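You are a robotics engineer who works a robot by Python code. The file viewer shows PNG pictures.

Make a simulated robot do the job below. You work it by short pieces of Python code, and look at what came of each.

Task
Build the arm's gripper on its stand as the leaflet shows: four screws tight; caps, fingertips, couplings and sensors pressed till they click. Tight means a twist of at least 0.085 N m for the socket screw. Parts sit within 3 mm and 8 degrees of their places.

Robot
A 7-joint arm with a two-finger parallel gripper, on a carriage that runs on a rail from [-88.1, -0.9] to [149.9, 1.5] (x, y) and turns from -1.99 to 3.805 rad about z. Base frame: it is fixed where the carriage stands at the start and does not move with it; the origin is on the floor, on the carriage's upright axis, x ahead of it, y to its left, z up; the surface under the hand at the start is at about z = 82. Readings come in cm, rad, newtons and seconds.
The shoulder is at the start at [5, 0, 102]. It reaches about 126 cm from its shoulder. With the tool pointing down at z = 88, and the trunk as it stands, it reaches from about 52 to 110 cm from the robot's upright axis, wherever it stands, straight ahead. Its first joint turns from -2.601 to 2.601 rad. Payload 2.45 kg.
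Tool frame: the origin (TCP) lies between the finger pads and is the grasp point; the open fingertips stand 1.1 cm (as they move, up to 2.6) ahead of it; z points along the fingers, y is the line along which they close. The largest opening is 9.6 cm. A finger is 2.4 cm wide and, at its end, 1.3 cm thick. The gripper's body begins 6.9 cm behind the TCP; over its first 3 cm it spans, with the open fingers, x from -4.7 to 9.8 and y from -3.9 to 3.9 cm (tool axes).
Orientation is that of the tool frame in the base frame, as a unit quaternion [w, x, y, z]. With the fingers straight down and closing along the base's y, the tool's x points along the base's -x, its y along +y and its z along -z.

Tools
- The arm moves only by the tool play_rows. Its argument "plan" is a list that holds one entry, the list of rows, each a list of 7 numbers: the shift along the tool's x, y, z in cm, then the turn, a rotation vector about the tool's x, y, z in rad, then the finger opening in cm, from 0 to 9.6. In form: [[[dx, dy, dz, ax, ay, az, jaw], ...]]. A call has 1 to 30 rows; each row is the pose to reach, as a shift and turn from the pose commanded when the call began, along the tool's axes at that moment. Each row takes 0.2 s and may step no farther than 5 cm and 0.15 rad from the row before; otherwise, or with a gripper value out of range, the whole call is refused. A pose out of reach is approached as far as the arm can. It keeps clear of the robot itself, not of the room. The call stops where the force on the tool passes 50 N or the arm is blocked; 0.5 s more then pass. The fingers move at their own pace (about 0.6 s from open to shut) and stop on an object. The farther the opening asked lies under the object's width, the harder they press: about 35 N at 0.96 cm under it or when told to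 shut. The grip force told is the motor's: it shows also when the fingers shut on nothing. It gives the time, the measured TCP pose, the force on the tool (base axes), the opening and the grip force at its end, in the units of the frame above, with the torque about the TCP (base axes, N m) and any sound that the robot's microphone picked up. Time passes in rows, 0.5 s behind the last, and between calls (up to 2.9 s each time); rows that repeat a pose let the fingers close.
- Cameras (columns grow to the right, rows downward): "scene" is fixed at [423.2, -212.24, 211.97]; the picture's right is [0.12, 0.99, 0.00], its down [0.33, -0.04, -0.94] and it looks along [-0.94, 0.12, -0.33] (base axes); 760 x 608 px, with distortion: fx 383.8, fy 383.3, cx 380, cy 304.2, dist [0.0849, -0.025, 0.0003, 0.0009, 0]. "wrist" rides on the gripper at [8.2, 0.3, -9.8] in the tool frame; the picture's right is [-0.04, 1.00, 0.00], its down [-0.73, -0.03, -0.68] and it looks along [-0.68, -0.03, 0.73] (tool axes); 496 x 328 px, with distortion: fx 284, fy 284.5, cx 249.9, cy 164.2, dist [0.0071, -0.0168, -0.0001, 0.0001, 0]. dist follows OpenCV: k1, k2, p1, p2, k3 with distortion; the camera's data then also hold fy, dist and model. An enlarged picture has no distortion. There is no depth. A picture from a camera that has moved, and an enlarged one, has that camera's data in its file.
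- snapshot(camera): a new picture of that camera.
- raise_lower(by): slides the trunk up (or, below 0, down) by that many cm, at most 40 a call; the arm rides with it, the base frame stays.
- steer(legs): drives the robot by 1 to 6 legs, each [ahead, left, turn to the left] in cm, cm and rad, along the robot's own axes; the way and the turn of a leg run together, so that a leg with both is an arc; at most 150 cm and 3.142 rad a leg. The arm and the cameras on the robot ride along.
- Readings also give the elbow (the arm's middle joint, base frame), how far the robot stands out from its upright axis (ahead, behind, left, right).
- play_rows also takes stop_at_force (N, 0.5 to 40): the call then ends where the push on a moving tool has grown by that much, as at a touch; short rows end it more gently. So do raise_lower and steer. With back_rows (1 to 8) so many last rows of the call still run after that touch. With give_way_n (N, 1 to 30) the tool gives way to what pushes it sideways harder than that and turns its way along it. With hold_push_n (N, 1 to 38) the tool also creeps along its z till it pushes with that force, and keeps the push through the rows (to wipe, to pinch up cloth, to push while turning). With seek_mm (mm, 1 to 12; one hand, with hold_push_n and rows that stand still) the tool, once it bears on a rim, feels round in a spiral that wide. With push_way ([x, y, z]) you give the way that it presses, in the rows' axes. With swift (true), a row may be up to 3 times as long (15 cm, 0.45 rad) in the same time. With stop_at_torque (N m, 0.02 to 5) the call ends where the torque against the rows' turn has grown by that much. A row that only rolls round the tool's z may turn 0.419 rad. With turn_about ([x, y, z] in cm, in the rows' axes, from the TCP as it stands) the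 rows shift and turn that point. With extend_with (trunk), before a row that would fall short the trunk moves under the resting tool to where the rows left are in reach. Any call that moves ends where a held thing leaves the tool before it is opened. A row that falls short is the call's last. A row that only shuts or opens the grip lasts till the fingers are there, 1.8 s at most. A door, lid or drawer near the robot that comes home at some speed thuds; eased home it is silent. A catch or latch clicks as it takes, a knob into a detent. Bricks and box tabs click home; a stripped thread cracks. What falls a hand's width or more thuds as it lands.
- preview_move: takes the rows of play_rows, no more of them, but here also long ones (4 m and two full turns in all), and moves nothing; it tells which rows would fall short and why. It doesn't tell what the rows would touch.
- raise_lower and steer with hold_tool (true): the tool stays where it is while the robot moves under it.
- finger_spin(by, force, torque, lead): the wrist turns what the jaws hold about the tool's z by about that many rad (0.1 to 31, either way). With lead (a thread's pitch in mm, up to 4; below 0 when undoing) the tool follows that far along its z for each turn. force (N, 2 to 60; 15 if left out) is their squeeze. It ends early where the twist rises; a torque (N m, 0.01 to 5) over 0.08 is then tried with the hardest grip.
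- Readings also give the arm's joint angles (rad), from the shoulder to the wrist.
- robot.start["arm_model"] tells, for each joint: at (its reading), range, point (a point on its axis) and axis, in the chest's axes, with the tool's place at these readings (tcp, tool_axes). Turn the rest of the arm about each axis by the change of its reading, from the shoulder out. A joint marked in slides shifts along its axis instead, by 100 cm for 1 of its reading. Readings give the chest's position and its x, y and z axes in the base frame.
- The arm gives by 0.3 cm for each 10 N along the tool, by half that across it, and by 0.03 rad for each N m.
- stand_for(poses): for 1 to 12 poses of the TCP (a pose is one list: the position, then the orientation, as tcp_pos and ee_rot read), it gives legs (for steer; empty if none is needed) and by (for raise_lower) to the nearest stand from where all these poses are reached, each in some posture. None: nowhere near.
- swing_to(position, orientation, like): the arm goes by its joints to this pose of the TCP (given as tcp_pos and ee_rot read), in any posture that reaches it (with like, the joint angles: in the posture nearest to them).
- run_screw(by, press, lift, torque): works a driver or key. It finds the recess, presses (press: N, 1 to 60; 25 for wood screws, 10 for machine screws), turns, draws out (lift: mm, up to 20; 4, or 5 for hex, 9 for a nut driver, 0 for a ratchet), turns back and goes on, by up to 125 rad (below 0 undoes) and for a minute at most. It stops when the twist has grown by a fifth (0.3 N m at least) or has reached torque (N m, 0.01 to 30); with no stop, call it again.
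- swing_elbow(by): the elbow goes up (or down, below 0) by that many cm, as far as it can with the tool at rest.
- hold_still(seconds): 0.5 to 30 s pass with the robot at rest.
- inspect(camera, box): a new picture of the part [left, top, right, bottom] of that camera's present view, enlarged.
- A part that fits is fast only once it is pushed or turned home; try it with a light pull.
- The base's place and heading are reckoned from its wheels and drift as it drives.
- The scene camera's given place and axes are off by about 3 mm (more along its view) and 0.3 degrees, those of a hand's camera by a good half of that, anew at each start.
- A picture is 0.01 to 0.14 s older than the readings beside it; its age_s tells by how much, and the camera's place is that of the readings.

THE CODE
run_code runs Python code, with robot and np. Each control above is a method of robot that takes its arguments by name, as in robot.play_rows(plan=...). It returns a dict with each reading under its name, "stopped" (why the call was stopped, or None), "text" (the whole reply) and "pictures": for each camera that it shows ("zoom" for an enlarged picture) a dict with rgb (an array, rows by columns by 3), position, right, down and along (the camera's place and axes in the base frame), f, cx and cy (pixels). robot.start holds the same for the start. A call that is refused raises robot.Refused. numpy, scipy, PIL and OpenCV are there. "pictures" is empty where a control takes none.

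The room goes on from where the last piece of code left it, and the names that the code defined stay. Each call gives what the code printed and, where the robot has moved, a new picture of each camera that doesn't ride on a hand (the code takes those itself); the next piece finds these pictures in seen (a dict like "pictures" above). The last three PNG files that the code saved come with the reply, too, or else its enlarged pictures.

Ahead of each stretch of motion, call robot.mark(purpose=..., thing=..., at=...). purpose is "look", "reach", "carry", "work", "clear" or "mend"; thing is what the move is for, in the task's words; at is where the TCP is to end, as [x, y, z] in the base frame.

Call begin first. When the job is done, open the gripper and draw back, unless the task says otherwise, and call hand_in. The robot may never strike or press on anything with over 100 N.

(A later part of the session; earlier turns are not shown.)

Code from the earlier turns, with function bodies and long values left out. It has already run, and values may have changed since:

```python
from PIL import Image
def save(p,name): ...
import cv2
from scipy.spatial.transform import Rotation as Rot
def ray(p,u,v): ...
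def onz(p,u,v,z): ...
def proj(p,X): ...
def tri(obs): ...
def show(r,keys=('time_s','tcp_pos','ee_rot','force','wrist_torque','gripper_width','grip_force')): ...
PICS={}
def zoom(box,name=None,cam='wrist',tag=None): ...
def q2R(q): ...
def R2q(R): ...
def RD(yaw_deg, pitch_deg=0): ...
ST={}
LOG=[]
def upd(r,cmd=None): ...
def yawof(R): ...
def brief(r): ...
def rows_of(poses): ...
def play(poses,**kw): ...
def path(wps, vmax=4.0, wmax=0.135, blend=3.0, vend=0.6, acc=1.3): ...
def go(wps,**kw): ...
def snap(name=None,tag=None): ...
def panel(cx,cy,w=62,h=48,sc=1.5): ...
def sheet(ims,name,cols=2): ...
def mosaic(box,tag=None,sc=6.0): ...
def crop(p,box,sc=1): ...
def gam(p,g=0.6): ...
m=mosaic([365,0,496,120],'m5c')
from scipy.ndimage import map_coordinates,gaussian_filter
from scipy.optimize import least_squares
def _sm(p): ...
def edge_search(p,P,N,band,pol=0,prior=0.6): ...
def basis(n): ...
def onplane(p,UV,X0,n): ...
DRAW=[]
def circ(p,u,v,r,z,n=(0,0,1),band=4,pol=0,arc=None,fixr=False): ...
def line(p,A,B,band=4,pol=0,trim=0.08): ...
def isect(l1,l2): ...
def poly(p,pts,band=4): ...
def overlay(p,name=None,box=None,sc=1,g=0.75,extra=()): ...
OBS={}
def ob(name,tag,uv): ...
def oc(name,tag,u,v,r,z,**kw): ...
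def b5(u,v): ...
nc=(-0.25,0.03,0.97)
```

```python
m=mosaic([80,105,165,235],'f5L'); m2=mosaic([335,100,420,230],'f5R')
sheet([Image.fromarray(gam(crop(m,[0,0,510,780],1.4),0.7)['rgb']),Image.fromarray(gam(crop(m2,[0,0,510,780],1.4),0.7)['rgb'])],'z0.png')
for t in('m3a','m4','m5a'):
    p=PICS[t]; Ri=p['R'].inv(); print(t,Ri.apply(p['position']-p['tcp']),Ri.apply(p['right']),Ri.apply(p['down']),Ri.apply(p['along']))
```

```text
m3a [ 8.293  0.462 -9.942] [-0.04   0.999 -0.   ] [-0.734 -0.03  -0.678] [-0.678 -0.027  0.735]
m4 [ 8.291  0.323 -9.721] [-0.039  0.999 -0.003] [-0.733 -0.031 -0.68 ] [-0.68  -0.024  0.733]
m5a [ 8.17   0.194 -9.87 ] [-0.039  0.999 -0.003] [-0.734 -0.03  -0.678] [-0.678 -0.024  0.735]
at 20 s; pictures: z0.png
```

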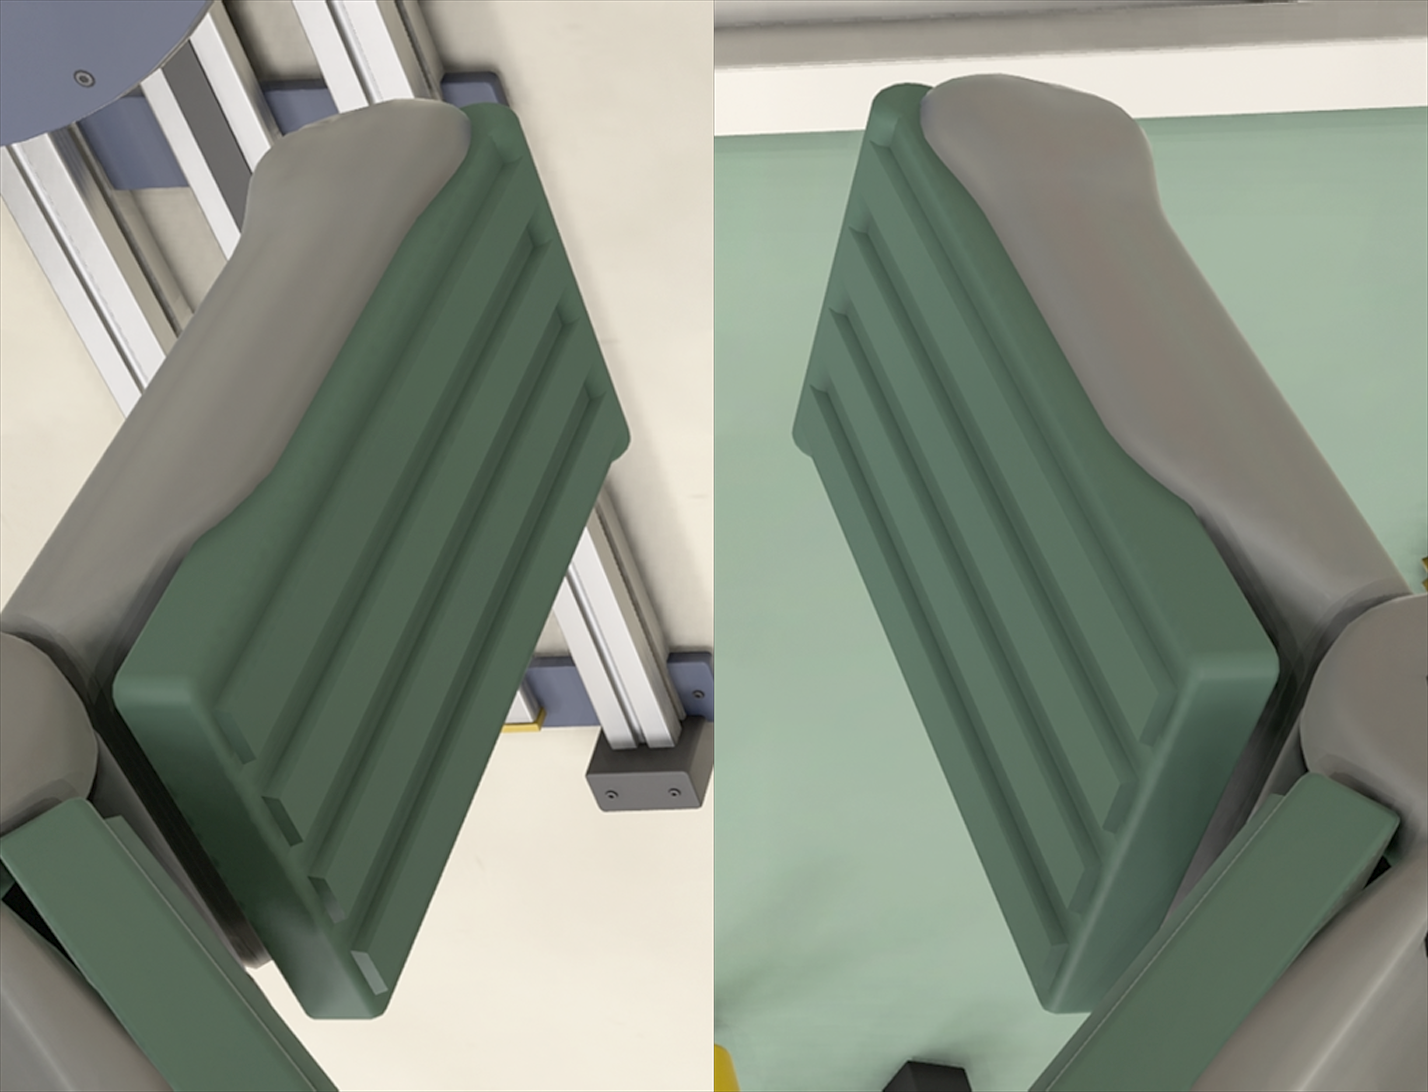

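```python
print(ST['r']['text'])
r=robot.hold_still(seconds=0.5); print(r['text'])
p=robot.snapshot(camera='wrist')['pictures']['wrist']; print(p['position'],PICS['m5a']['position'],PICS['w5']['position'])
R=q2R(r['ee_rot']); print(R.inv().apply(p['position']-np.array(r['tcp_pos'])))
print(repr(p['position']),repr(p['right']), r['tcp_pos'], r['ee_rot'])
p0=robot.start; print(q2R(p0['ee_rot']).inv().apply(np.array([2.25,75.67,125.52])-np.array(p0['tcp_pos'])))
```

```text
time_s: 20.3
tcp_pos: [58.0, 67.91, 98.15]
ee_rot: [0.0, 0.001, 1.0, -0.001]
force: [0.5, 0.1, -0.2]
wrist_torque: [-0.02, -0.03, 0.01]
gripper_width: 9.6
grip_force: 0.0
joint angles: [-1.517, 1.655, 0.145, 0.112, 0.0, -1.655, 2.012]
elbow: [62.38, 58.94, 118.87]
joints allow a turn about the tool's z of: [0.873, -4.887]
trunk travel left (down, up): [-64.5, 6.5]
robot x, y, heading: [83.95, 0.9, 0.498]
stands out: [82.5, 176.6, 100.9, 51.3]
chest position: [84.13, 0.85, 113.94]
chest axes: [[0.8798, 0.4754, 0.0], [-0.4754, 0.8798, 0.0], [0.0, 0.0, 1.0]]
time_s: 20.8
tcp_pos: [58.0, 67.91, 98.16]
ee_rot: [-0.001, 0.0, 1.0, -0.001]
force: [-0.3, -0.6, -0.5]
mean force: [-0.18, 0.21, 0.12]
wrist_torque: [0.01, 0.02, -0.04]
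gripper_width: 9.6
grip_force: 0.1
joint angles: [-1.517, 1.655, 0.145, 0.112, 0.002, -1.653, 2.012]
elbow: [62.38, 58.68, 119.19]
trunk travel left (down, up): [-64.5, 6.5]
robot x, y, heading: [83.95, 0.9, 0.498]
stands out: [82.5, 176.6, 100.9, 51.3]
chest position: [84.13, 0.85, 113.94]
chest axes: [[0.8798, 0.4754, 0.0], [-0.4754, 0.8798, 0.0], [0.0, 0.0, 1.0]]
[ 49.84  68.14 108.03] [ 49.83  68.14 108.02] [ 49.83  68.14 108.02]
[ 8.18   0.21  -9.854]
array([ 49.84,  68.14, 108.03]) array([0.04 , 0.999, 0.001]) [58.0, 67.91, 98.16] [-0.001, 0.0, 1.0, -0.001]
[ 8.11  0.26 -9.92]
at 21 s; pictures: scene
```

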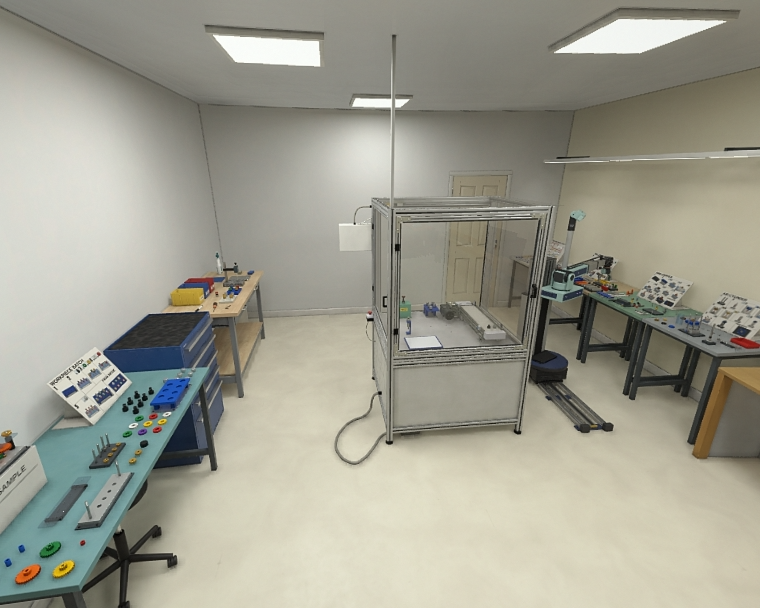

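```python
def Rcam(p):
    M=np.stack([p['right'],p['down'],p['along']],1); return Rot.from_matrix(M)
# nominal mount rotation from the start picture
RC0=Rot.from_matrix(np.stack([[-0.0397,0.9992,-0.0005],[-0.7334,-0.0294,-0.6791],[-0.6786,-0.0266,0.734]],1))
TC0=np.array([8.2,0.3,-9.8])
def toolpose(p):
    R=Rcam(p)*RC0.inv(); return np.array(p['position'])-R.apply(TC0),R
for t,cp,cR in[('w2',[94.01,76.42,127.45],LOG[0][2]),('w3',[88,72,124],RD(90,12)),('w4',[86,63,104],RD(85)),('w5',[58,68,98],RD(0))]:
    p=PICS[t]; tp,R=toolpose(p); print(t,'cam-cmd',tp-cp,np.degrees((R*cR.inv()).as_rotvec()),' read-cmd',p['tcp']-cp,np.degrees((p['R']*cR.inv()).as_rotvec()))
```

```text
w2 cam-cmd [ 0.019 -0.123  0.064] [-0.098 -0.047  0.049]  read-cmd [0. 0. 0.] [0. 0. 0.]
w3 cam-cmd [-0.068 -0.02   0.248] [-0.129 -0.228 -0.06 ]  read-cmd [0.09 0.11 0.14] [-0.063 -0.242 -0.025]
w4 cam-cmd [-0.129 -0.004  0.101] [0.172 0.213 0.251]  read-cmd [-0.07  0.07  0.17] [0.084 0.077 0.218]
w5 cam-cmd [ 0.017 -0.163  0.21 ] [ 0.026  0.072 -0.053]  read-cmd [ 0.   -0.09  0.15] [-0.115  0.    -0.115]
at 21 s; pictures: none, as the robot has not moved
```

```python
DRAW.clear()
L,Rr=PICS['f5L'],PICS['f5R']
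fl=lambda u,v:((u+.5)/1.4-.5,(v+.5)/1.4-.5); fr=lambda u,v:((u-714+.5)/1.4-.5,(v+.5)/1.4-.5)
FL=dict(tipL=(L,line(L,fl(520,125),fl(626,425))),tipR=(Rr,line(Rr,fr(871,112),fr(795,422))),
 farL=(L,line(L,fl(608,470),fl(388,1004))),farR=(Rr,line(Rr,fr(817,468),fr(1037,995))))
def plane_tool(p,l):
    a=[np.array([(u-p['cx'])/p['f'],(v-p['cy'])/p['f'],1]) for u,v in l]; n=np.cross(*a); n/=np.linalg.norm(n); return n
for k,(p,l) in FL.items(): print(k,RC0.apply(plane_tool(p,l)))
n={k:RC0.apply(plane_tool(*v)) for k,v in FL.items()}
tL,tR=abs(n['tipL'][2]/n['tipL'][1]),abs(n['tipR'][2]/n['tipR'][1]); print('tip: yc',4.83*(tL-tR)/(tL+tR),'dz',2*4.83/(tL+tR))
tL,tR=abs(n['farL'][0]/n['farL'][1]),abs(n['farR'][0]/n['farR'][1]); print('far: yc',4.83*(tL-tR)/(tL+tR),'dx',2*4.83/(tL+tR))
# rectified pad faces
def rect_tool(p,ysign,w=4.8,res=120):
    xs=np.arange(-1.8,1.8,1/res); zs=np.arange(-3.6,1.6,1/res); X,Z=np.meshgrid(xs,zs)
    P=np.stack([X,np.full_like(X,ysign*w),Z],-1).reshape(-1,3); c=RC0.inv().apply(P-TC0)
    u=(c[:,0]/c[:,2]*p['f']+p['cx']).reshape(X.shape).astype(np.float32); v=(c[:,1]/c[:,2]*p['f']+p['cy']).reshape(X.shape).astype(np.float32)
    im=cv2.remap(p['rgb'],u,v,cv2.INTER_CUBIC); im=np.clip((im.astype(float)-30)*2.4,0,255).astype('uint8')
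    for x in(-1.2,0,1.2): cv2.line(im,(int((x+1.8)*res),0),(int((x+1.8)*res),im.shape[0]),(255,0,255),1)
    for z in(0,1.1): cv2.line(im,(0,int((z+3.6)*res)),(im.shape[1],int((z+3.6)*res)),(255,0,255),1)
    return Image.fromarray(im)
sheet([rect_tool(L,-1),rect_tool(Rr,1)],'z0.png')
sheet([overlay(L),overlay(Rr)],'z1.png')
```

```text
tipL [-0.001 -0.902 -0.432]
tipR [ 0.001 -0.928  0.373]
farL [ 0.509 -0.861  0.022]
farR [-0.445 -0.895 -0.02 ]
tip: yc 0.4241939519538897 dz 10.974989953214429
far: yc 0.41569768738967106 dx 8.874407926464261
at 21 s; pictures: z0.png, z1.png
```

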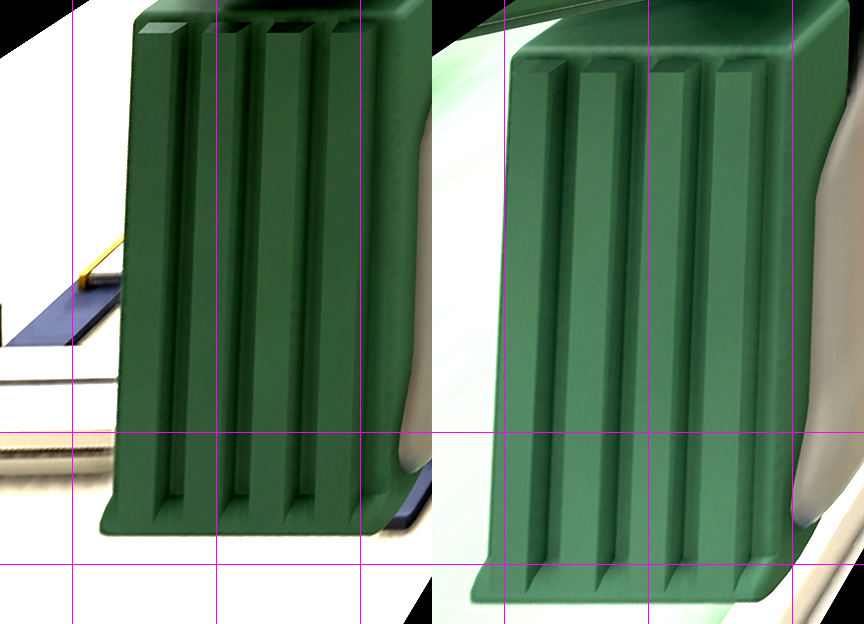

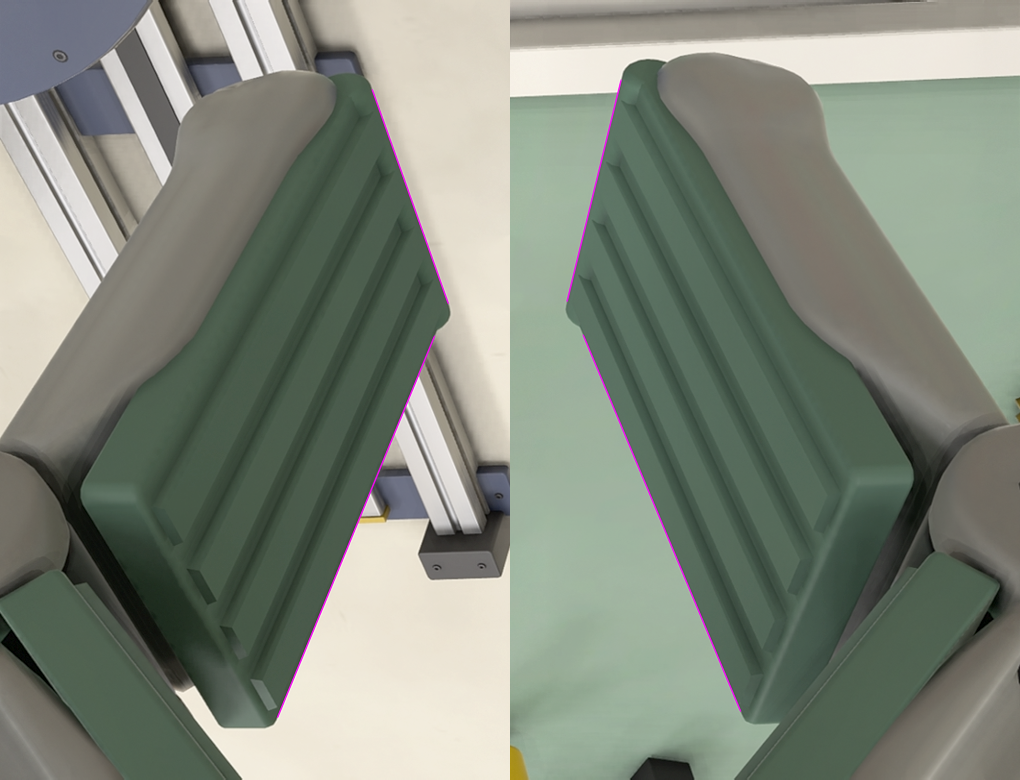

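```python
import pickle
VIEW={'m3a':'v3','m3b':'v3','m4':'v4','m4b':'v4','m4c':'v4','m5a':'v5','m5b':'v5','m5c':'v5'}
for k in('sc2','sc1','sc3','sc4'): OBS.pop(k,None)
SIG={'S_small':1.0,'sen1':1.2,'capA':1.2,'cpl2':1.0,'cpl1':0.7}
DRAW.clear()
nc=(-0.236,-0.069,0.969)
for n in('C_a','C_b','C_c','C_d','C_p1','C_p2'):
    z=tri([(PICS[t],*uv) for t,uv in OBS[n].items()])[0][2]
    for t in('m4','m5b'): oc(n,t,*OBS[n][t],.34 if len(n)==3 else .28,z,n=nc,band=3)
# stand base, top corners
m4,m5b=PICS['m4'],PICS['m5b']
l1=line(m4,(167,295),(303,700)); l2=line(m4,(400,694),(1040,618),band=3); l3=line(m4,(1040,590),(1042,615),band=3)
ob('B_pp','m4',isect(l1,l2)); 
k1=line(m5b,b5(876,340),b5(817,865),band=3); k2=line(m5b,b5(730,872),b5(812,869),band=2); k3=line(m5b,b5(309,505),b5(355,878),band=3); k4=line(m5b,b5(360,881),b5(460,879),band=2)
ob('B_pp','m5b',isect(k1,k2))
l4=line(m4,(290,281),(900,190),band=3); ob('B_pm','m4',isect(l1,l4)); ob('B_pm','m5b',isect(k3,k4)); SIG['B_pp']=SIG['B_pm']=1.5
def cam_of(tag,mount,dv):
    p=PICS[tag]; tp,R=toolpose(p)
    R=Rot.from_rotvec(dv[3:])*R; tp=tp+dv[:3]
    return tp+R.apply(TC0+mount[:3]),R*Rot.from_rotvec(mount[3:])*RC0,tp,R
CONS=[]   # functions of landmark dict -> residuals
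def BA(verbose=True):
    global MOUNT,DV,LM
    names=[n for n in OBS if len({VIEW[t] for t in OBS[n]})>1 or n in FORCE]; views=sorted({VIEW[t] for n in names for t in OBS[n]})
    X0=[]
    for n in names:
        X0.append(LM[n] if n in LM else (FORCE[n] if n in FORCE else tri([(PICS[t],*uv) for t,uv in OBS[n].items()])[0]))
    x0=np.r_[MOUNT,np.concatenate([DV.get(v,np.zeros(6)) for v in views]),np.ravel(X0)]; nv=len(views)
    tags=sorted({t for n in names for t in OBS[n]}); by={t:[i for i,n in enumerate(names) if t in OBS[n]] for t in tags}
    UV={t:np.array([OBS[names[i]][t] for i in by[t]]) for t in tags}; SG={t:np.array([SIG.get(names[i],0.4) for i in by[t]])[:,None] for t in tags}
    def f(x,rep=False):
        m=x[:6]; dv=x[6:6+6*nv].reshape(nv,6); X=x[6+6*nv:].reshape(-1,3); res=[m[:3]/0.17,m[3:]/0.003,(dv[:,:3]/0.06).ravel(),(dv[:,3:]/0.0012).ravel()]
        for t in tags:
            o,Rc,_,_=cam_of(t,m,dv[views.index(VIEW[t])]); c=Rc.inv().apply(X[by[t]]-o); p=PICS[t]
            e=np.stack([c[:,0]/c[:,2]*p['f']+p['cx'],c[:,1]/c[:,2]*p['f']+p['cy']],1)-UV[t]
            if rep: print(t,'rms %.2f'%np.sqrt((e**2).mean()),{names[i]:np.round(ee,1).tolist() for i,ee in zip(by[t],e) if np.abs(ee).max()>1.2})
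            res.append((e/SG[t]).ravel())
        nn={k:(Rot.from_rotvec(m[3:])*RC0).apply(v) for k,v in FPL.items()}
        tL,tR=abs(nn['tipL'][2]/nn['tipL'][1]),abs(nn['tipR'][2]/nn['tipR'][1]); res.append([(4.83*(tL-tR)/(tL+tR)-TC0[1]-m[1])/0.03,(2*4.83/(tL+tR)-1.12+TC0[2]+m[2])/0.1,(nn['tipL'][0]+nn['tipR'][0])/0.003])
        D=dict(zip(names,X))
        for c in CONS: res.append(c(D))
        return np.concatenate([np.ravel(r) for r in res])
    s=least_squares(f,x0,loss='soft_l1',f_scale=2.0,x_scale='jac'); x=s.x
    MOUNT=x[:6]; DV.update(zip(views,x[6:6+6*nv].reshape(nv,6))); LM.update(zip(names,x[6+6*nv:].reshape(-1,3)))
    if verbose:
        f(x,True); sd=np.sqrt(np.diag(np.linalg.pinv(s.jac.T@s.jac)))
        print('mount',MOUNT[:3],np.degrees(MOUNT[3:]),'sd',sd[:3],np.degrees(sd[3:6]))
        for v in views[-6:]: print(v,DV[v][:3],np.degrees(DV[v][3:]))
FPL={k:plane_tool(*v) for k,v in FL.items()}
MOUNT=np.zeros(6); DV={}; LM={}
FORCE={n:onz(PICS['m5a'],*OBS[n]['m5a'],84) for n in('P_small','P_t3','P_t4','P_c1','P_c2')}; FORCE['S_big']=onz(m4,*OBS['S_big']['m4'],86.75)
PL=['P_big','P_small','P_s1','P_s2','P_t1','P_t2','P_t3','P_t4','P_c1','P_c2']
CONS.append(lambda D:[(D[n][2]-D['P_big'][2])/0.005 for n in PL]+[(D['S_big'][2]-D['S_small'][2])/0.02,(D['B_pp'][2]-D['B_pm'][2])/0.01])
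BA()
for n in LM: print(n,LM[n])
print('plate pins',np.linalg.norm(LM['P_big']-LM['P_small']),'stand pins',np.linalg.norm(LM['S_big']-LM['S_small']))
```

```text
C_a m4 [960.349 179.84 ] r 0.344 [81.444 64.925 83.671] res 0.34
C_a m5b [179.938 317.407] r 0.340 [81.374 64.812 83.67 ] res 0.15
C_b m4 [1212.196   42.494] r 0.339 [77.13  63.643 82.545] res 0.27
C_b m5b [108.823 155.739] r 0.339 [77.061 63.539 82.544] res 0.08
C_c m4 [1070.002  536.349] r 0.339 [79.422 71.81  83.674] res 0.20
C_c m5b [482.601 253.614] r 0.335 [79.365 71.696 83.675] res 0.07
C_d m4 [1288.741  422.829] r 0.325 [75.102 70.547 82.543] res 0.25
C_d m5b [425.63   80.901] r 0.341 [75.046 70.419 82.543] res 0.17
C_p1 m4 [1019.351  371.997] r 0.279 [80.43  68.382 83.68 ] res 0.21
C_p1 m5b [328.108 286.167] r 0.285 [80.361 68.251 83.679] res 0.13
C_p2 m4 [1253.333  247.122] r 0.280 [76.115 67.103 82.544] res 0.33
C_p2 m5b [263.785 119.097] r 0.287 [76.054 66.977 82.542] res 0.11
m3b rms 0.10 {}
m4 rms 0.22 {}
m4b rms 0.05 {}
m5a rms 0.05 {}
m5b rms 0.32 {}
mount [ 0.02   0.135 -0.038] [ 0.06  -0.066 -0.012] sd [0.124 0.035 0.087] [0.08  0.098 0.077]
v3 [ 0.002  0.006 -0.003] [ 0.004 -0.006 -0.003]
v4 [-0.005 -0.009  0.007] [0.011 0.004 0.019]
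v5 [ 0.002  0.004 -0.004] [-0.012  0.004 -0.013]
P_big [68.532 68.348 84.14 ]
P_small [57.982 68.243 84.14 ]
P_s1 [71.232 66.684 84.14 ]
P_s2 [71.199 70.065 84.14 ]
P_t1 [66.863 66.013 84.14 ]
P_t2 [66.815 70.649 84.14 ]
P_t3 [59.7   65.937 84.14 ]
P_t4 [59.655 70.581 84.14 ]
P_c1 [55.311 66.52  84.14 ]
P_c2 [55.276 69.908 84.14 ]
C_a [81.338 64.924 83.776]
C_b [77.034 63.646 82.645]
C_c [79.315 71.798 83.784]
C_d [75.007 70.528 82.656]
C_p1 [80.323 68.369 83.789]
C_p2 [76.019 67.092 82.653]
S_small [82.341 69.767 86.85 ]
S_big [92.867 69.868 86.85 ]
cpl2 [93.677 64.269 84.885]
cpl1 [80.678 89.114 84.879]
gear [75.076 89.6   82.999]
sen1 [86.486 79.284 85.465]
capA [94.737 75.587 83.372]
B_pp [95.485 74.378 82.69 ]
B_pm [95.588 65.474 82.69 ]
plate pins 10.550361211347958 stand pins 10.526470534170507
at 21 s; pictures: none, as the robot has not moved
```

```python
def fix(p,dv=None):
    # picture with the mount-corrected camera pose
    tp,R=toolpose(p)
    if dv is not None: R=Rot.from_rotvec(dv[3:])*R; tp=tp+dv[:3]
    Rc=(R*Rot.from_rotvec(MOUNT[3:])*RC0).as_matrix(); q=dict(p)
    q.update(position=tp+R.apply(TC0+MOUNT[:3]),right=Rc[:,0],down=Rc[:,1],along=Rc[:,2],tp=tp,tR=R); return q
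q=fix(PICS['m4b']); top=onz(q,117,156,84.14); o,d=ray(q,95,139); t=(top[:2]-o[:2])@d[:2]/(d[:2]@d[:2]); print('plate corner',top,o+d*t, onz(q,58,479,84.14))
ST['cp']=ST['cp']+np.array([-0.04,-0.08,0.16])
robot.mark(purpose='reach',thing='the blue plate',at=[63.26,68.3,85.2])
go([([63.26,68.3,89.5],RD(0.57),7.6),([63.26,68.3,85.2],RD(0.57),7.6)])
p=snap('w0.png'); print(toolpose(p)[0],np.degrees((toolpose(p)[1]*RD(0.57).inv()).as_rotvec()))
```

```text
plate corner [72.61  65.519 84.14 ] [72.634 65.546 83.163] [72.575 71.26  84.14 ]
t=23.1 p=[63.44, 68.46, 85.13] yaw=0.57 z=(-0.002,-0.000) F=[0.7, 0.8, -0.6] T=[-0.02, -0.05, -0.02] w=7.6 g=0.1 q=[-1.442, 1.471, 0.136, 0.105, 0.003, -1.471, 1.929] stopped=None
   >> joints allow a turn about the tool's z of: [1.047, -4.887]
[63.542 68.32  85.277] [-0.138  0.233 -0.195]
at 23 s; pictures: scene, w0.png
```

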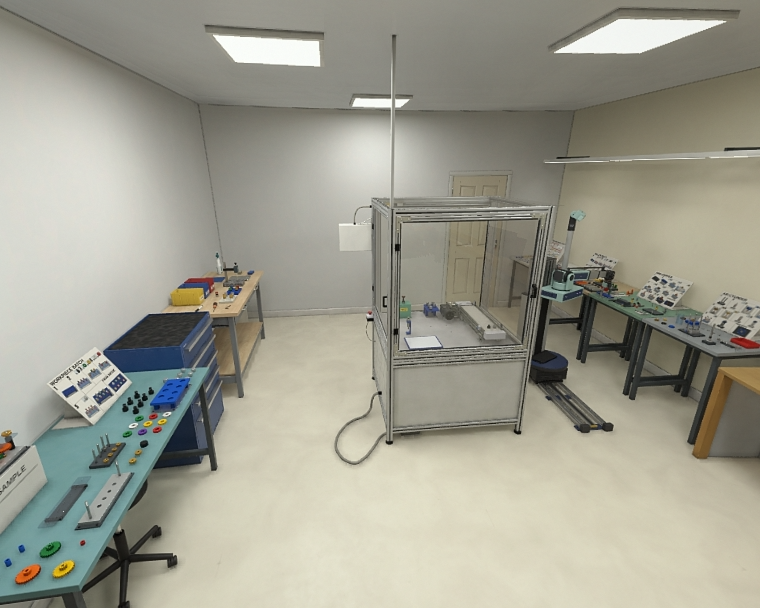

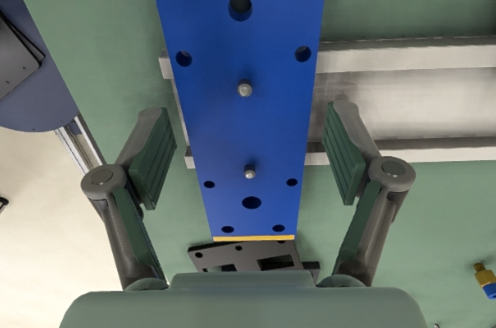

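```python
m=mosaic([150,0,345,275],'m6'); VIEW['m6']='v6'
def track(tag,names,rad,pose=None,**kw):
    p=PICS[tag]; q=pose or fix(p)
    for n in names:
        uv=proj(q,LM[n])[0]; h,w=p['rgb'].shape[:2]
        if not(10<uv[0]<w-10 and 10<uv[1]<h-10): continue
        c=circ(q,*uv,rad[n],LM[n][2],n=NRM.get(n,(0,0,1)),**{'band':9,**kw}); DRAW[-1]=(p,)+DRAW[-1][1:]
        print(n,'d',c['C']-LM[n],'r %.3f res %.2f'%(c['r'],c['res']))
        if c['res']<0.6 and abs(c['r']-rad[n])<0.04: ob(n,tag,c['uv'])
RAD={'P_big':.59,'P_small':.427,'P_s1':.42,'P_s2':.42,'P_c1':.428,'P_c2':.428,'P_t1':.314,'P_t2':.314,'P_t3':.314,'P_t4':.314,'C_a':.338,'C_b':.338,'C_c':.338,'C_d':.338,'C_p1':.284,'C_p2':.284}
NRM={n:nc for n in RAD if n.startswith('C_')}
DRAW.clear()
track('m6',PL+['C_b','C_d','C_p2'],RAD,band=14)
overlay(m,'z0.png',sc=0.7)
```

```text
P_big d [0.1   0.001 0.   ] r 0.594 res 0.12
P_small d [0.087 0.013 0.   ] r 0.434 res 0.20
P_s1 d [ 0.1   -0.006  0.   ] r 0.424 res 0.12
P_s2 d [0.102 0.001 0.   ] r 0.424 res 0.11
P_t1 d [ 0.1   -0.002  0.   ] r 0.317 res 0.09
P_t2 d [0.106 0.009 0.   ] r 0.316 res 0.06
P_t3 d [0.089 0.007 0.   ] r 0.320 res 0.12
P_t4 d [0.093 0.017 0.   ] r 0.320 res 0.10
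C_b d [ 0.079 -0.007  0.019] r 0.346 res 0.25
C_d d [ 0.059 -0.018  0.013] r 0.349 res 0.20
C_p2 d [ 0.074 -0.014  0.017] r 0.293 res 0.36
at 23 s; pictures: z0.png
```

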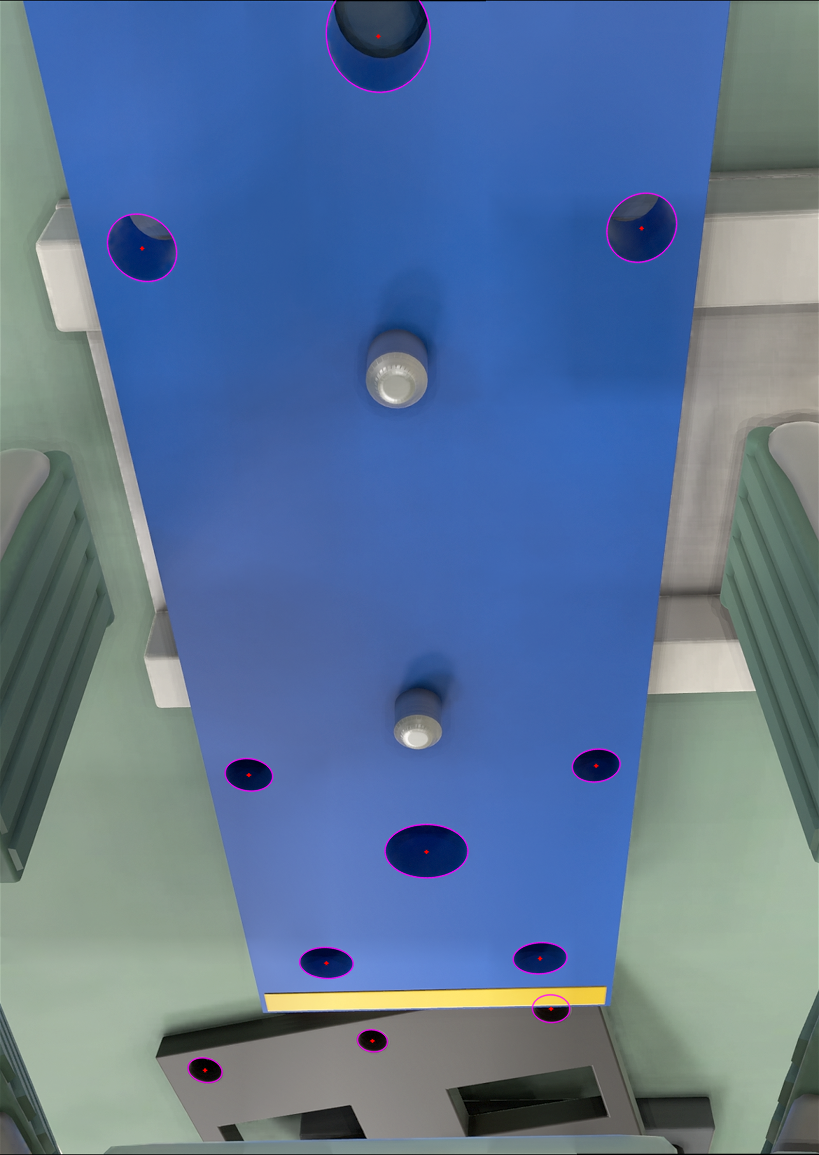

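```python
OBS['C_d'].pop('m6',None)
BA()
print('plate pins',np.linalg.norm(LM['P_big']-LM['P_small']),'stand pins',np.linalg.norm(LM['S_big']-LM['S_small']),LM['P_big'],LM['S_big'])
def tipz(p,lL,lR,w):
    Rm=Rot.from_rotvec(MOUNT[3:])*RC0
    a=Rm.apply(plane_tool(p,line(p,*lL))); b=Rm.apply(plane_tool(p,line(p,*lR)))
    tL,tR=abs(a[2]/a[1]),abs(b[2]/b[1]); h=w/2+0.03
    print('yc',h*(tL-tR)/(tL+tR),'tip z',2*h/(tL+tR)+TC0[2]+MOUNT[2])
k=1/0.7
tipz(m,((73*k,470*k),(112*k,608*k)),((747*k,445*k),(721*k,592*k)),7.6)
```

```text
m3b rms 0.09 {}
m4 rms 0.23 {}
m4b rms 0.08 {}
m5a rms 0.05 {}
m5b rms 0.30 {}
m6 rms 0.07 {}
mount [ 0.045  0.135 -0.038] [ 0.065 -0.114 -0.011] sd [0.095 0.033 0.087] [0.07  0.082 0.075]
v3 [ 0.005  0.005 -0.003] [ 0.004 -0.008 -0.004]
v4 [-0.002 -0.007  0.01 ] [0.005 0.006 0.005]
v5 [ 0.037  0.01  -0.003] [-0.022  0.004 -0.042]
v6 [-0.041 -0.008 -0.004] [ 0.009 -0.014  0.043]
plate pins 10.545498367022802 stand pins 10.51671886953163 [68.549 68.344 84.172] [92.866 69.851 86.889]
yc 0.4413779531574448 tip z 1.8879013455768636
at 23 s; pictures: none, as the robot has not moved
```

```python
def tip(w): return 2.6-(5.25-np.sqrt(5.25**2-(w/2-1.16)**2))
def grip(j,n=2):
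    return play([(ST['cp'],ST['cR'],j)]*n)
q=fix(PICS['m6'],DV['v6']); Pc=(LM['P_big']+LM['P_small'])/2; Sc=(LM['S_big']+LM['S_small'])/2
print('tool',q['tp'],'plate centre',Pc,'stand',Sc)
offx=q['tp'][0]-Pc[0]
grip(4.7,1)
robot.mark(purpose='carry',thing='the blue plate onto the stand',at=[87.8,69.8,88.1])
go([([63.4,68.3,91.5],RD(0.57),4.7),([84,69.6,91.5],RD(0.57),4.7),([Sc[0]+offx-0.05,Sc[1],89.8],RD(0.57),4.7)])
p=snap('w0.png'); print(toolpose(p)[0],np.degrees((toolpose(p)[1]*RD(0.57).inv()).as_rotvec()))
```

```text
tool [63.501 68.312 85.274] plate centre [63.276 68.294 84.172] stand [87.608 69.802 86.889]
t=23.9 p=[63.45, 68.43, 85.16] yaw=0.57 z=(-0.002,-0.000) F=[-0.6, -1.0, 1.4] T=[0.11, 0.0, -0.01] w=5.81 g=35.1 q=[-1.442, 1.471, 0.136, 0.105, 0.003, -1.471, 1.929] stopped=None
   >> mean force: [0.12, -0.1, 0.35] | joints allow a turn about the tool's z of: [1.047, -4.887]
t=26.6 p=[87.74, 69.87, 90.08] yaw=0.57 z=(-0.002,-0.000) F=[0.2, -0.1, -3.2] T=[0.0, 0.04, 0.0] w=5.81 g=34.6 q=[-1.084, 1.538, 0.119, 0.089, 0.003, -1.539, 1.571] stopped=None
   >> joints allow a turn about the tool's z of: [1.396, -4.538]
[87.807 69.853 89.874] [-0.257  0.259 -0.17 ]
at 27 s; pictures: scene, w0.png
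```

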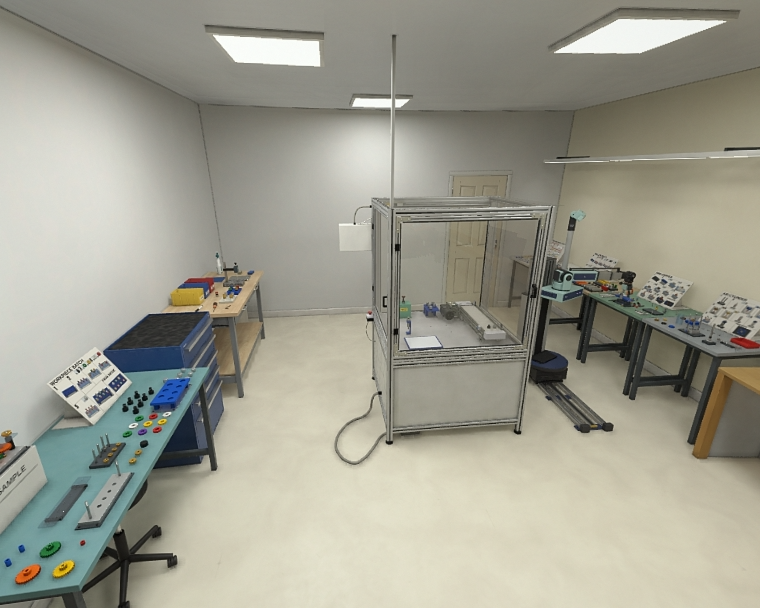

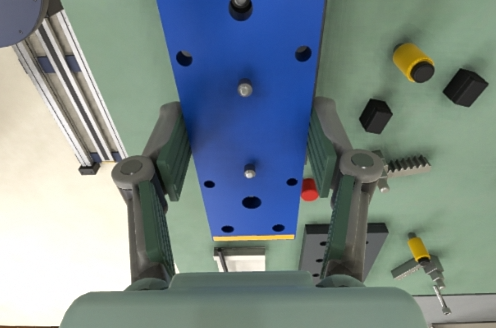

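```python
m=mosaic([165,0,325,245],'m7'); VIEW['m7']='v7'
m2=mosaic([350,30,496,205],'m7b'); VIEW['m7b']='v7'
def pnp(p,model,uv,R0,t0):
    # rigid pose (R,t) of model points so that they project onto uv in picture p
    f=lambda x:(proj(p,(Rot.from_rotvec(x[3:])*R0).apply(model)+t0+x[:3])-uv).ravel()
    s=least_squares(f,np.zeros(6),loss='soft_l1',f_scale=0.5); return Rot.from_rotvec(s.x[3:])*R0,t0+s.x[:3],np.sqrt((s.fun**2).mean())
yawP=np.arctan2(*(LM['P_big']-LM['P_small'])[[1,0]]); RP=Rot.from_euler('z',yawP)
PM={n:RP.inv().apply(LM[n]-Pc) for n in PL}; print(PM)
q=fix(m); DRAW.clear(); uv=[];nm=[]
for n in PL:
    if 'm6' in OBS[n]:
        u0=OBS[n]['m6']+[m['cx']-PICS['m6']['cx'],0]; c=circ(q,*u0,RAD[n],88.77,band=12); uv.append(c['uv']); nm.append(n); print(n,c['uv']-u0,c['C'],c['res'])
R_,t_,e=pnp(q,np.array([PM[n] for n in nm]),np.array(uv),RP,np.array([87.6,69.8,88.8])); print('plate',t_,np.degrees(R_.as_rotvec()),e)
save(crop(m,[380,0,560,160],3),'z0.png'); save(gam(m2,0.7),'z1.png')
qq=fix(m2); c=circ(qq,*proj(qq,LM['sen1'])[0],0.5,LM['sen1'][2],band=10,arc=(-60,150)); print(c,LM['sen1'])
```

```text
{'P_big': array([ 5.273, -0.   , -0.   ]), 'P_small': array([-5.273, -0.   ,  0.   ]), 'P_s1': array([ 7.957, -1.69 , -0.   ]), 'P_s2': array([7.955, 1.691, 0.   ]), 'P_t1': array([ 3.584, -2.317, -0.   ]), 'P_t2': array([3.58 , 2.318, 0.001]), 'P_t3': array([-3.578, -2.32 , -0.   ]), 'P_t4': array([-3.578,  2.32 ,  0.   ]), 'P_c1': array([-7.958, -1.694, -0.   ]), 'P_c2': array([-7.959,  1.691, -0.   ])}
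P_big [ 0.163 -1.729] [92.825 69.884 88.77 ] 0.26374624627293475
P_small [ 2.853 -0.421] [82.309 69.801 88.77 ] 0.13758278178291272
P_s1 [-0.115 -1.772] [95.52  68.216 88.77 ] 0.1859052234972289
P_s2 [-0.269 -1.982] [95.473 71.592 88.77 ] 0.21479457331904867
P_t1 [ 0.48  -1.862] [91.167 67.555 88.77 ] 0.1026429702596194
P_t2 [ 0.141 -1.972] [91.111 72.183 88.77 ] 0.116900929594339
P_t3 [ 2.314 -1.933] [84.017 67.495 88.77 ] 0.0896710043533275
P_t4 [ 1.805 -1.476] [83.974 72.13  88.77 ] 0.11587289024960507
plate [87.58  69.842 88.752] [-0.218  0.067  0.448] 0.22944281361328114
{'uv': array([441.807, 261.724]), 'r': np.float64(0.5363994009323404), 'C': array([86.497, 79.103, 85.511]), 'res': 0.15319283334645303} [86.494 79.262 85.511]
at 27 s; pictures: z0.png, z1.png
```

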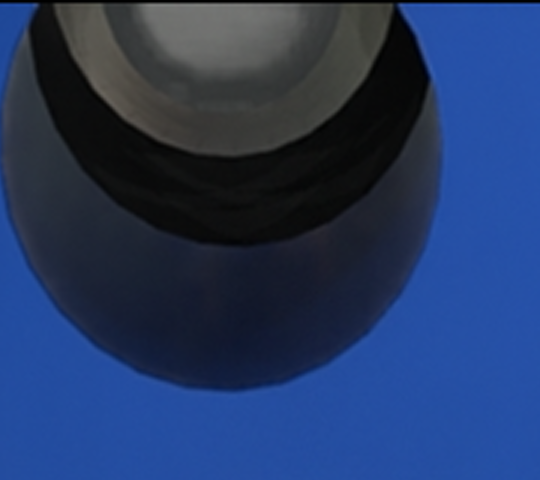

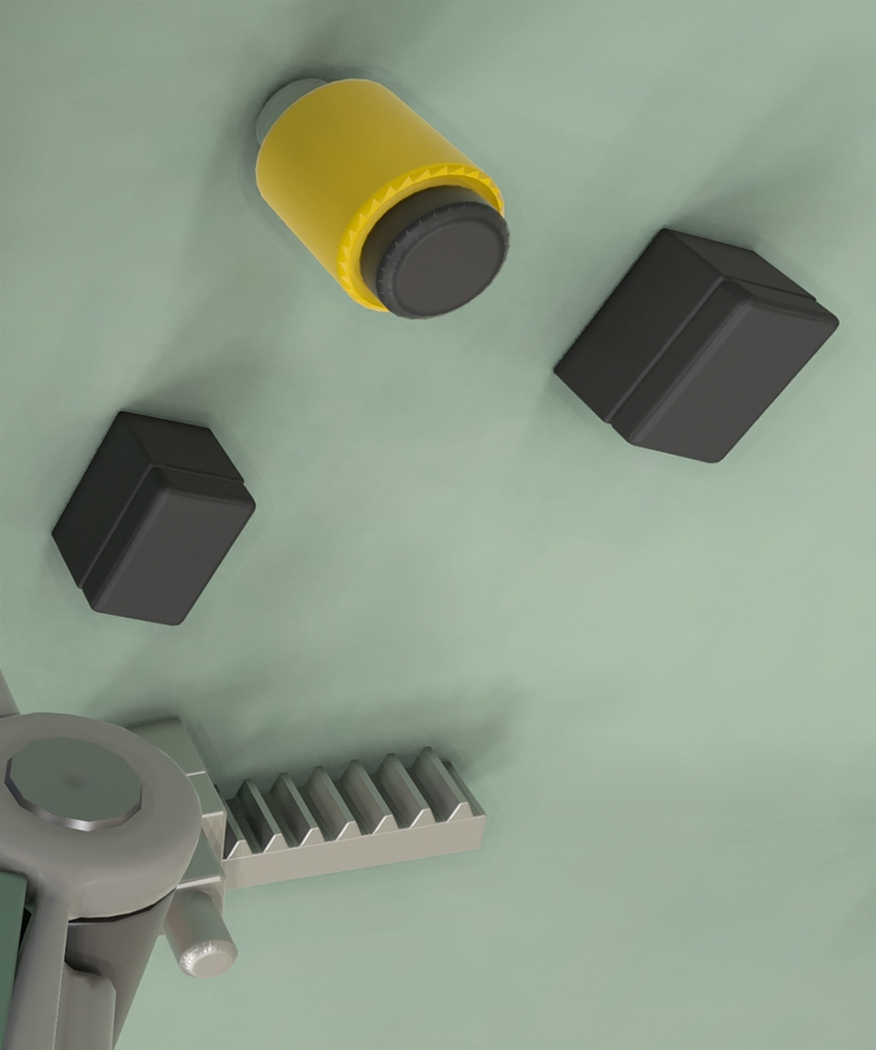

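```python
def line_to(p1,step,R=None,jaw=None):
    p0=ST['cp']; n=max(1,int(np.ceil(np.linalg.norm(np.array(p1)-p0)/step))); R0=ST['cR']; R1=R0 if R is None else R; v=(R0.inv()*R1).as_rotvec()
    return [(p0+(np.array(p1)-p0)*k/n,R0*Rot.from_rotvec(v*k/n),ST['jaw'] if jaw is None else jaw) for k in range(1,n+1)]
r=play(line_to(ST['cp']+[0.02,-0.02,-2.0],0.2),stop_at_force=8)
p=snap('w0.png'); print(toolpose(p)[0],np.degrees((toolpose(p)[1]*RD(0.57).inv()).as_rotvec()))
```

```text
t=29.1 p=[87.81, 69.96, 87.92] yaw=0.46 z=(-0.002,-0.000) F=[2.2, 2.6, 1.8] T=[-0.08, -0.33, 0.06] w=5.81 g=35.4 q=[-1.084, 1.508, 0.119, 0.089, 0.002, -1.508, 1.571] stopped=None
   >> joints allow a turn about the tool's z of: [1.396, -4.538]
[87.957 69.73  87.99 ] [-0.105  0.143 -0.165]
at 29 s; pictures: scene, w0.png
```

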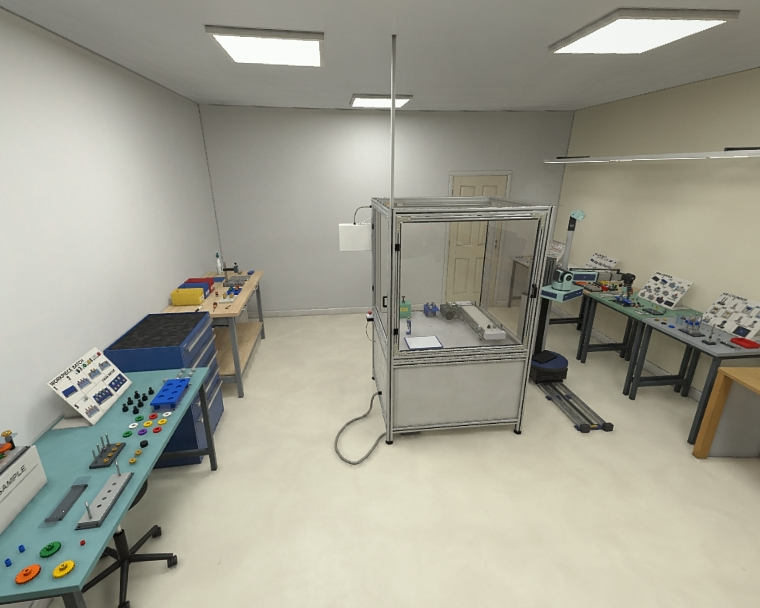

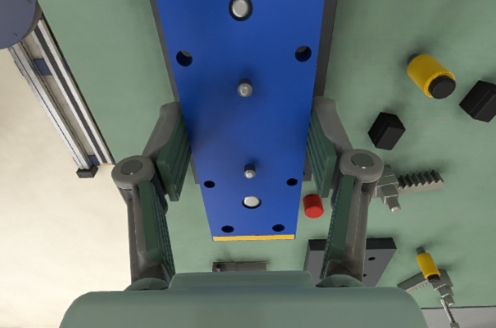

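```python
def FP(tag): return fix(PICS[tag],DV.get(VIEW.get(tag)))
def T2(*o): return tri([(FP(t),u,v) for t,u,v in o])
H=dict(h1=T2(('m5c',215,438),('m4b',562,842)),h2=T2(('m5c',577,294),('m4b',564,973)),p1=T2(('m5c',186,188),('m4b',752,769)),p2=T2(('m5c',588,14),('m4b',741,908)),ax=T2(('m5c',364,100),('m4b',729,830)),c1=T2(('m5c',184,508),('m4b',520,843)),c2=T2(('m5c',622,340),('m4b',527,1003)))
for k,v in H.items(): print(k,v)
z=zoom([215,0,275,40]); z2=zoom([225,180,285,220]); sheet([Image.fromarray(z['rgb']),Image.fromarray(z2['rgb'])],'z0.png')
```

```text
h1 (array([60.912, 80.486, 85.363]), [0.015, 0.015])
h2 (array([59.189, 84.796, 85.096]), [0.025, 0.025])
p1 (array([57.577, 79.121, 85.196]), [0.029, 0.029])
p2 (array([55.823, 83.436, 84.931]), [0.072, 0.072])
ax (array([56.786, 81.299, 84.619]), [0.045, 0.045])
c1 (array([61.895, 80.3  , 85.49 ]), [0.024, 0.024])
c2 (array([59.788, 85.589, 85.213]), [0.037, 0.037])
at 29 s; pictures: z0.png
```

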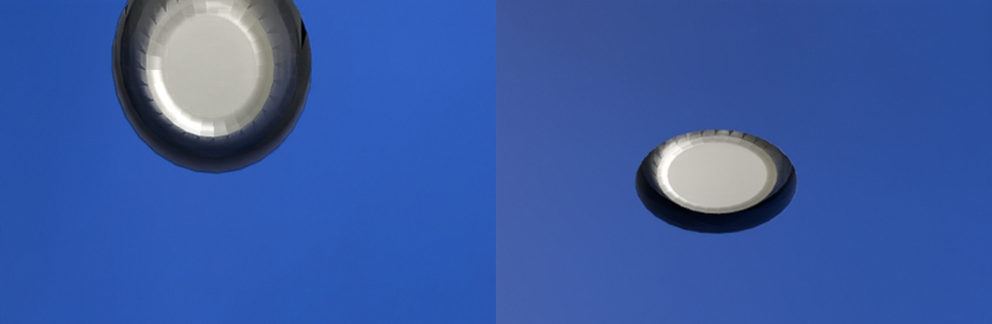

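```python
m=mosaic([140,0,345,245],'m8'); VIEW['m8']='v8'
m2=mosaic([360,40,496,200],'m8b'); VIEW['m8b']='v8'
q=fix(m); DRAW.clear()
for n in PL:
    if 'm6' in OBS[n]:
        u0=OBS[n]['m6']+[m['cx']-PICS['m6']['cx'],0]; c=circ(q,*u0,RAD[n],86.89,band=8); DRAW[-1]=(m,)+DRAW[-1][1:]; print(n,c['uv']-u0,c['C'],c['r'],c['res']); ob('A'+n[1:],'m8',c['uv'])
for n,u,v,r in[('S_small',None,None,.2),('S_big',None,None,.38)]:
    c=circ(q,*proj(q,LM[n]+[0.1,-0.05,0])[0],r,86.89,band=8); DRAW[-1]=(m,)+DRAW[-1][1:]; print(n,c)
overlay(m,'z0.png',sc=0.8); save(gam(m2,0.7),'z1.png')
```

```text
P_big [ 0.21  -2.143] [92.978 69.764 86.89 ] 0.5938900047505627 0.12233510702753686
P_small [ 2.942 -0.599] [82.456 69.681 86.89 ] 0.4265703659909496 0.14838668972098867
P_s1 [ 0.028 -2.111] [95.676 68.097 86.89 ] 0.42234161053092495 0.1369276732294767
P_s2 [-0.235 -2.19 ] [95.644 71.474 86.89 ] 0.42148087773001935 0.11561049266730186
P_t1 [ 0.526 -1.95 ] [91.314 67.436 86.89 ] 0.31624020738885006 0.09745506098641535
P_t2 [ 0.202 -1.993] [91.272 72.065 86.89 ] 0.3141527980919117 0.08646992232923895
P_t3 [ 2.33 -1.85] [84.163 67.379 86.89 ] 0.3184097591411295 0.0886039374329166
P_t4 [ 1.756 -1.249] [84.125 72.008 86.89 ] 0.3174955716705113 0.09721097641836365
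S_small {'uv': array([601.751,  52.121]), 'r': np.float64(0.21138384458751402), 'C': array([82.463, 69.673, 86.89 ]), 'res': 0.6181828419917081}
S_big {'uv': array([ 667.863, 1211.284]), 'r': np.float64(0.4127913054996044), 'C': array([92.932, 69.754, 86.89 ]), 'res': 0.6950591580393923}
at 29 s; pictures: z0.png, z1.png
```

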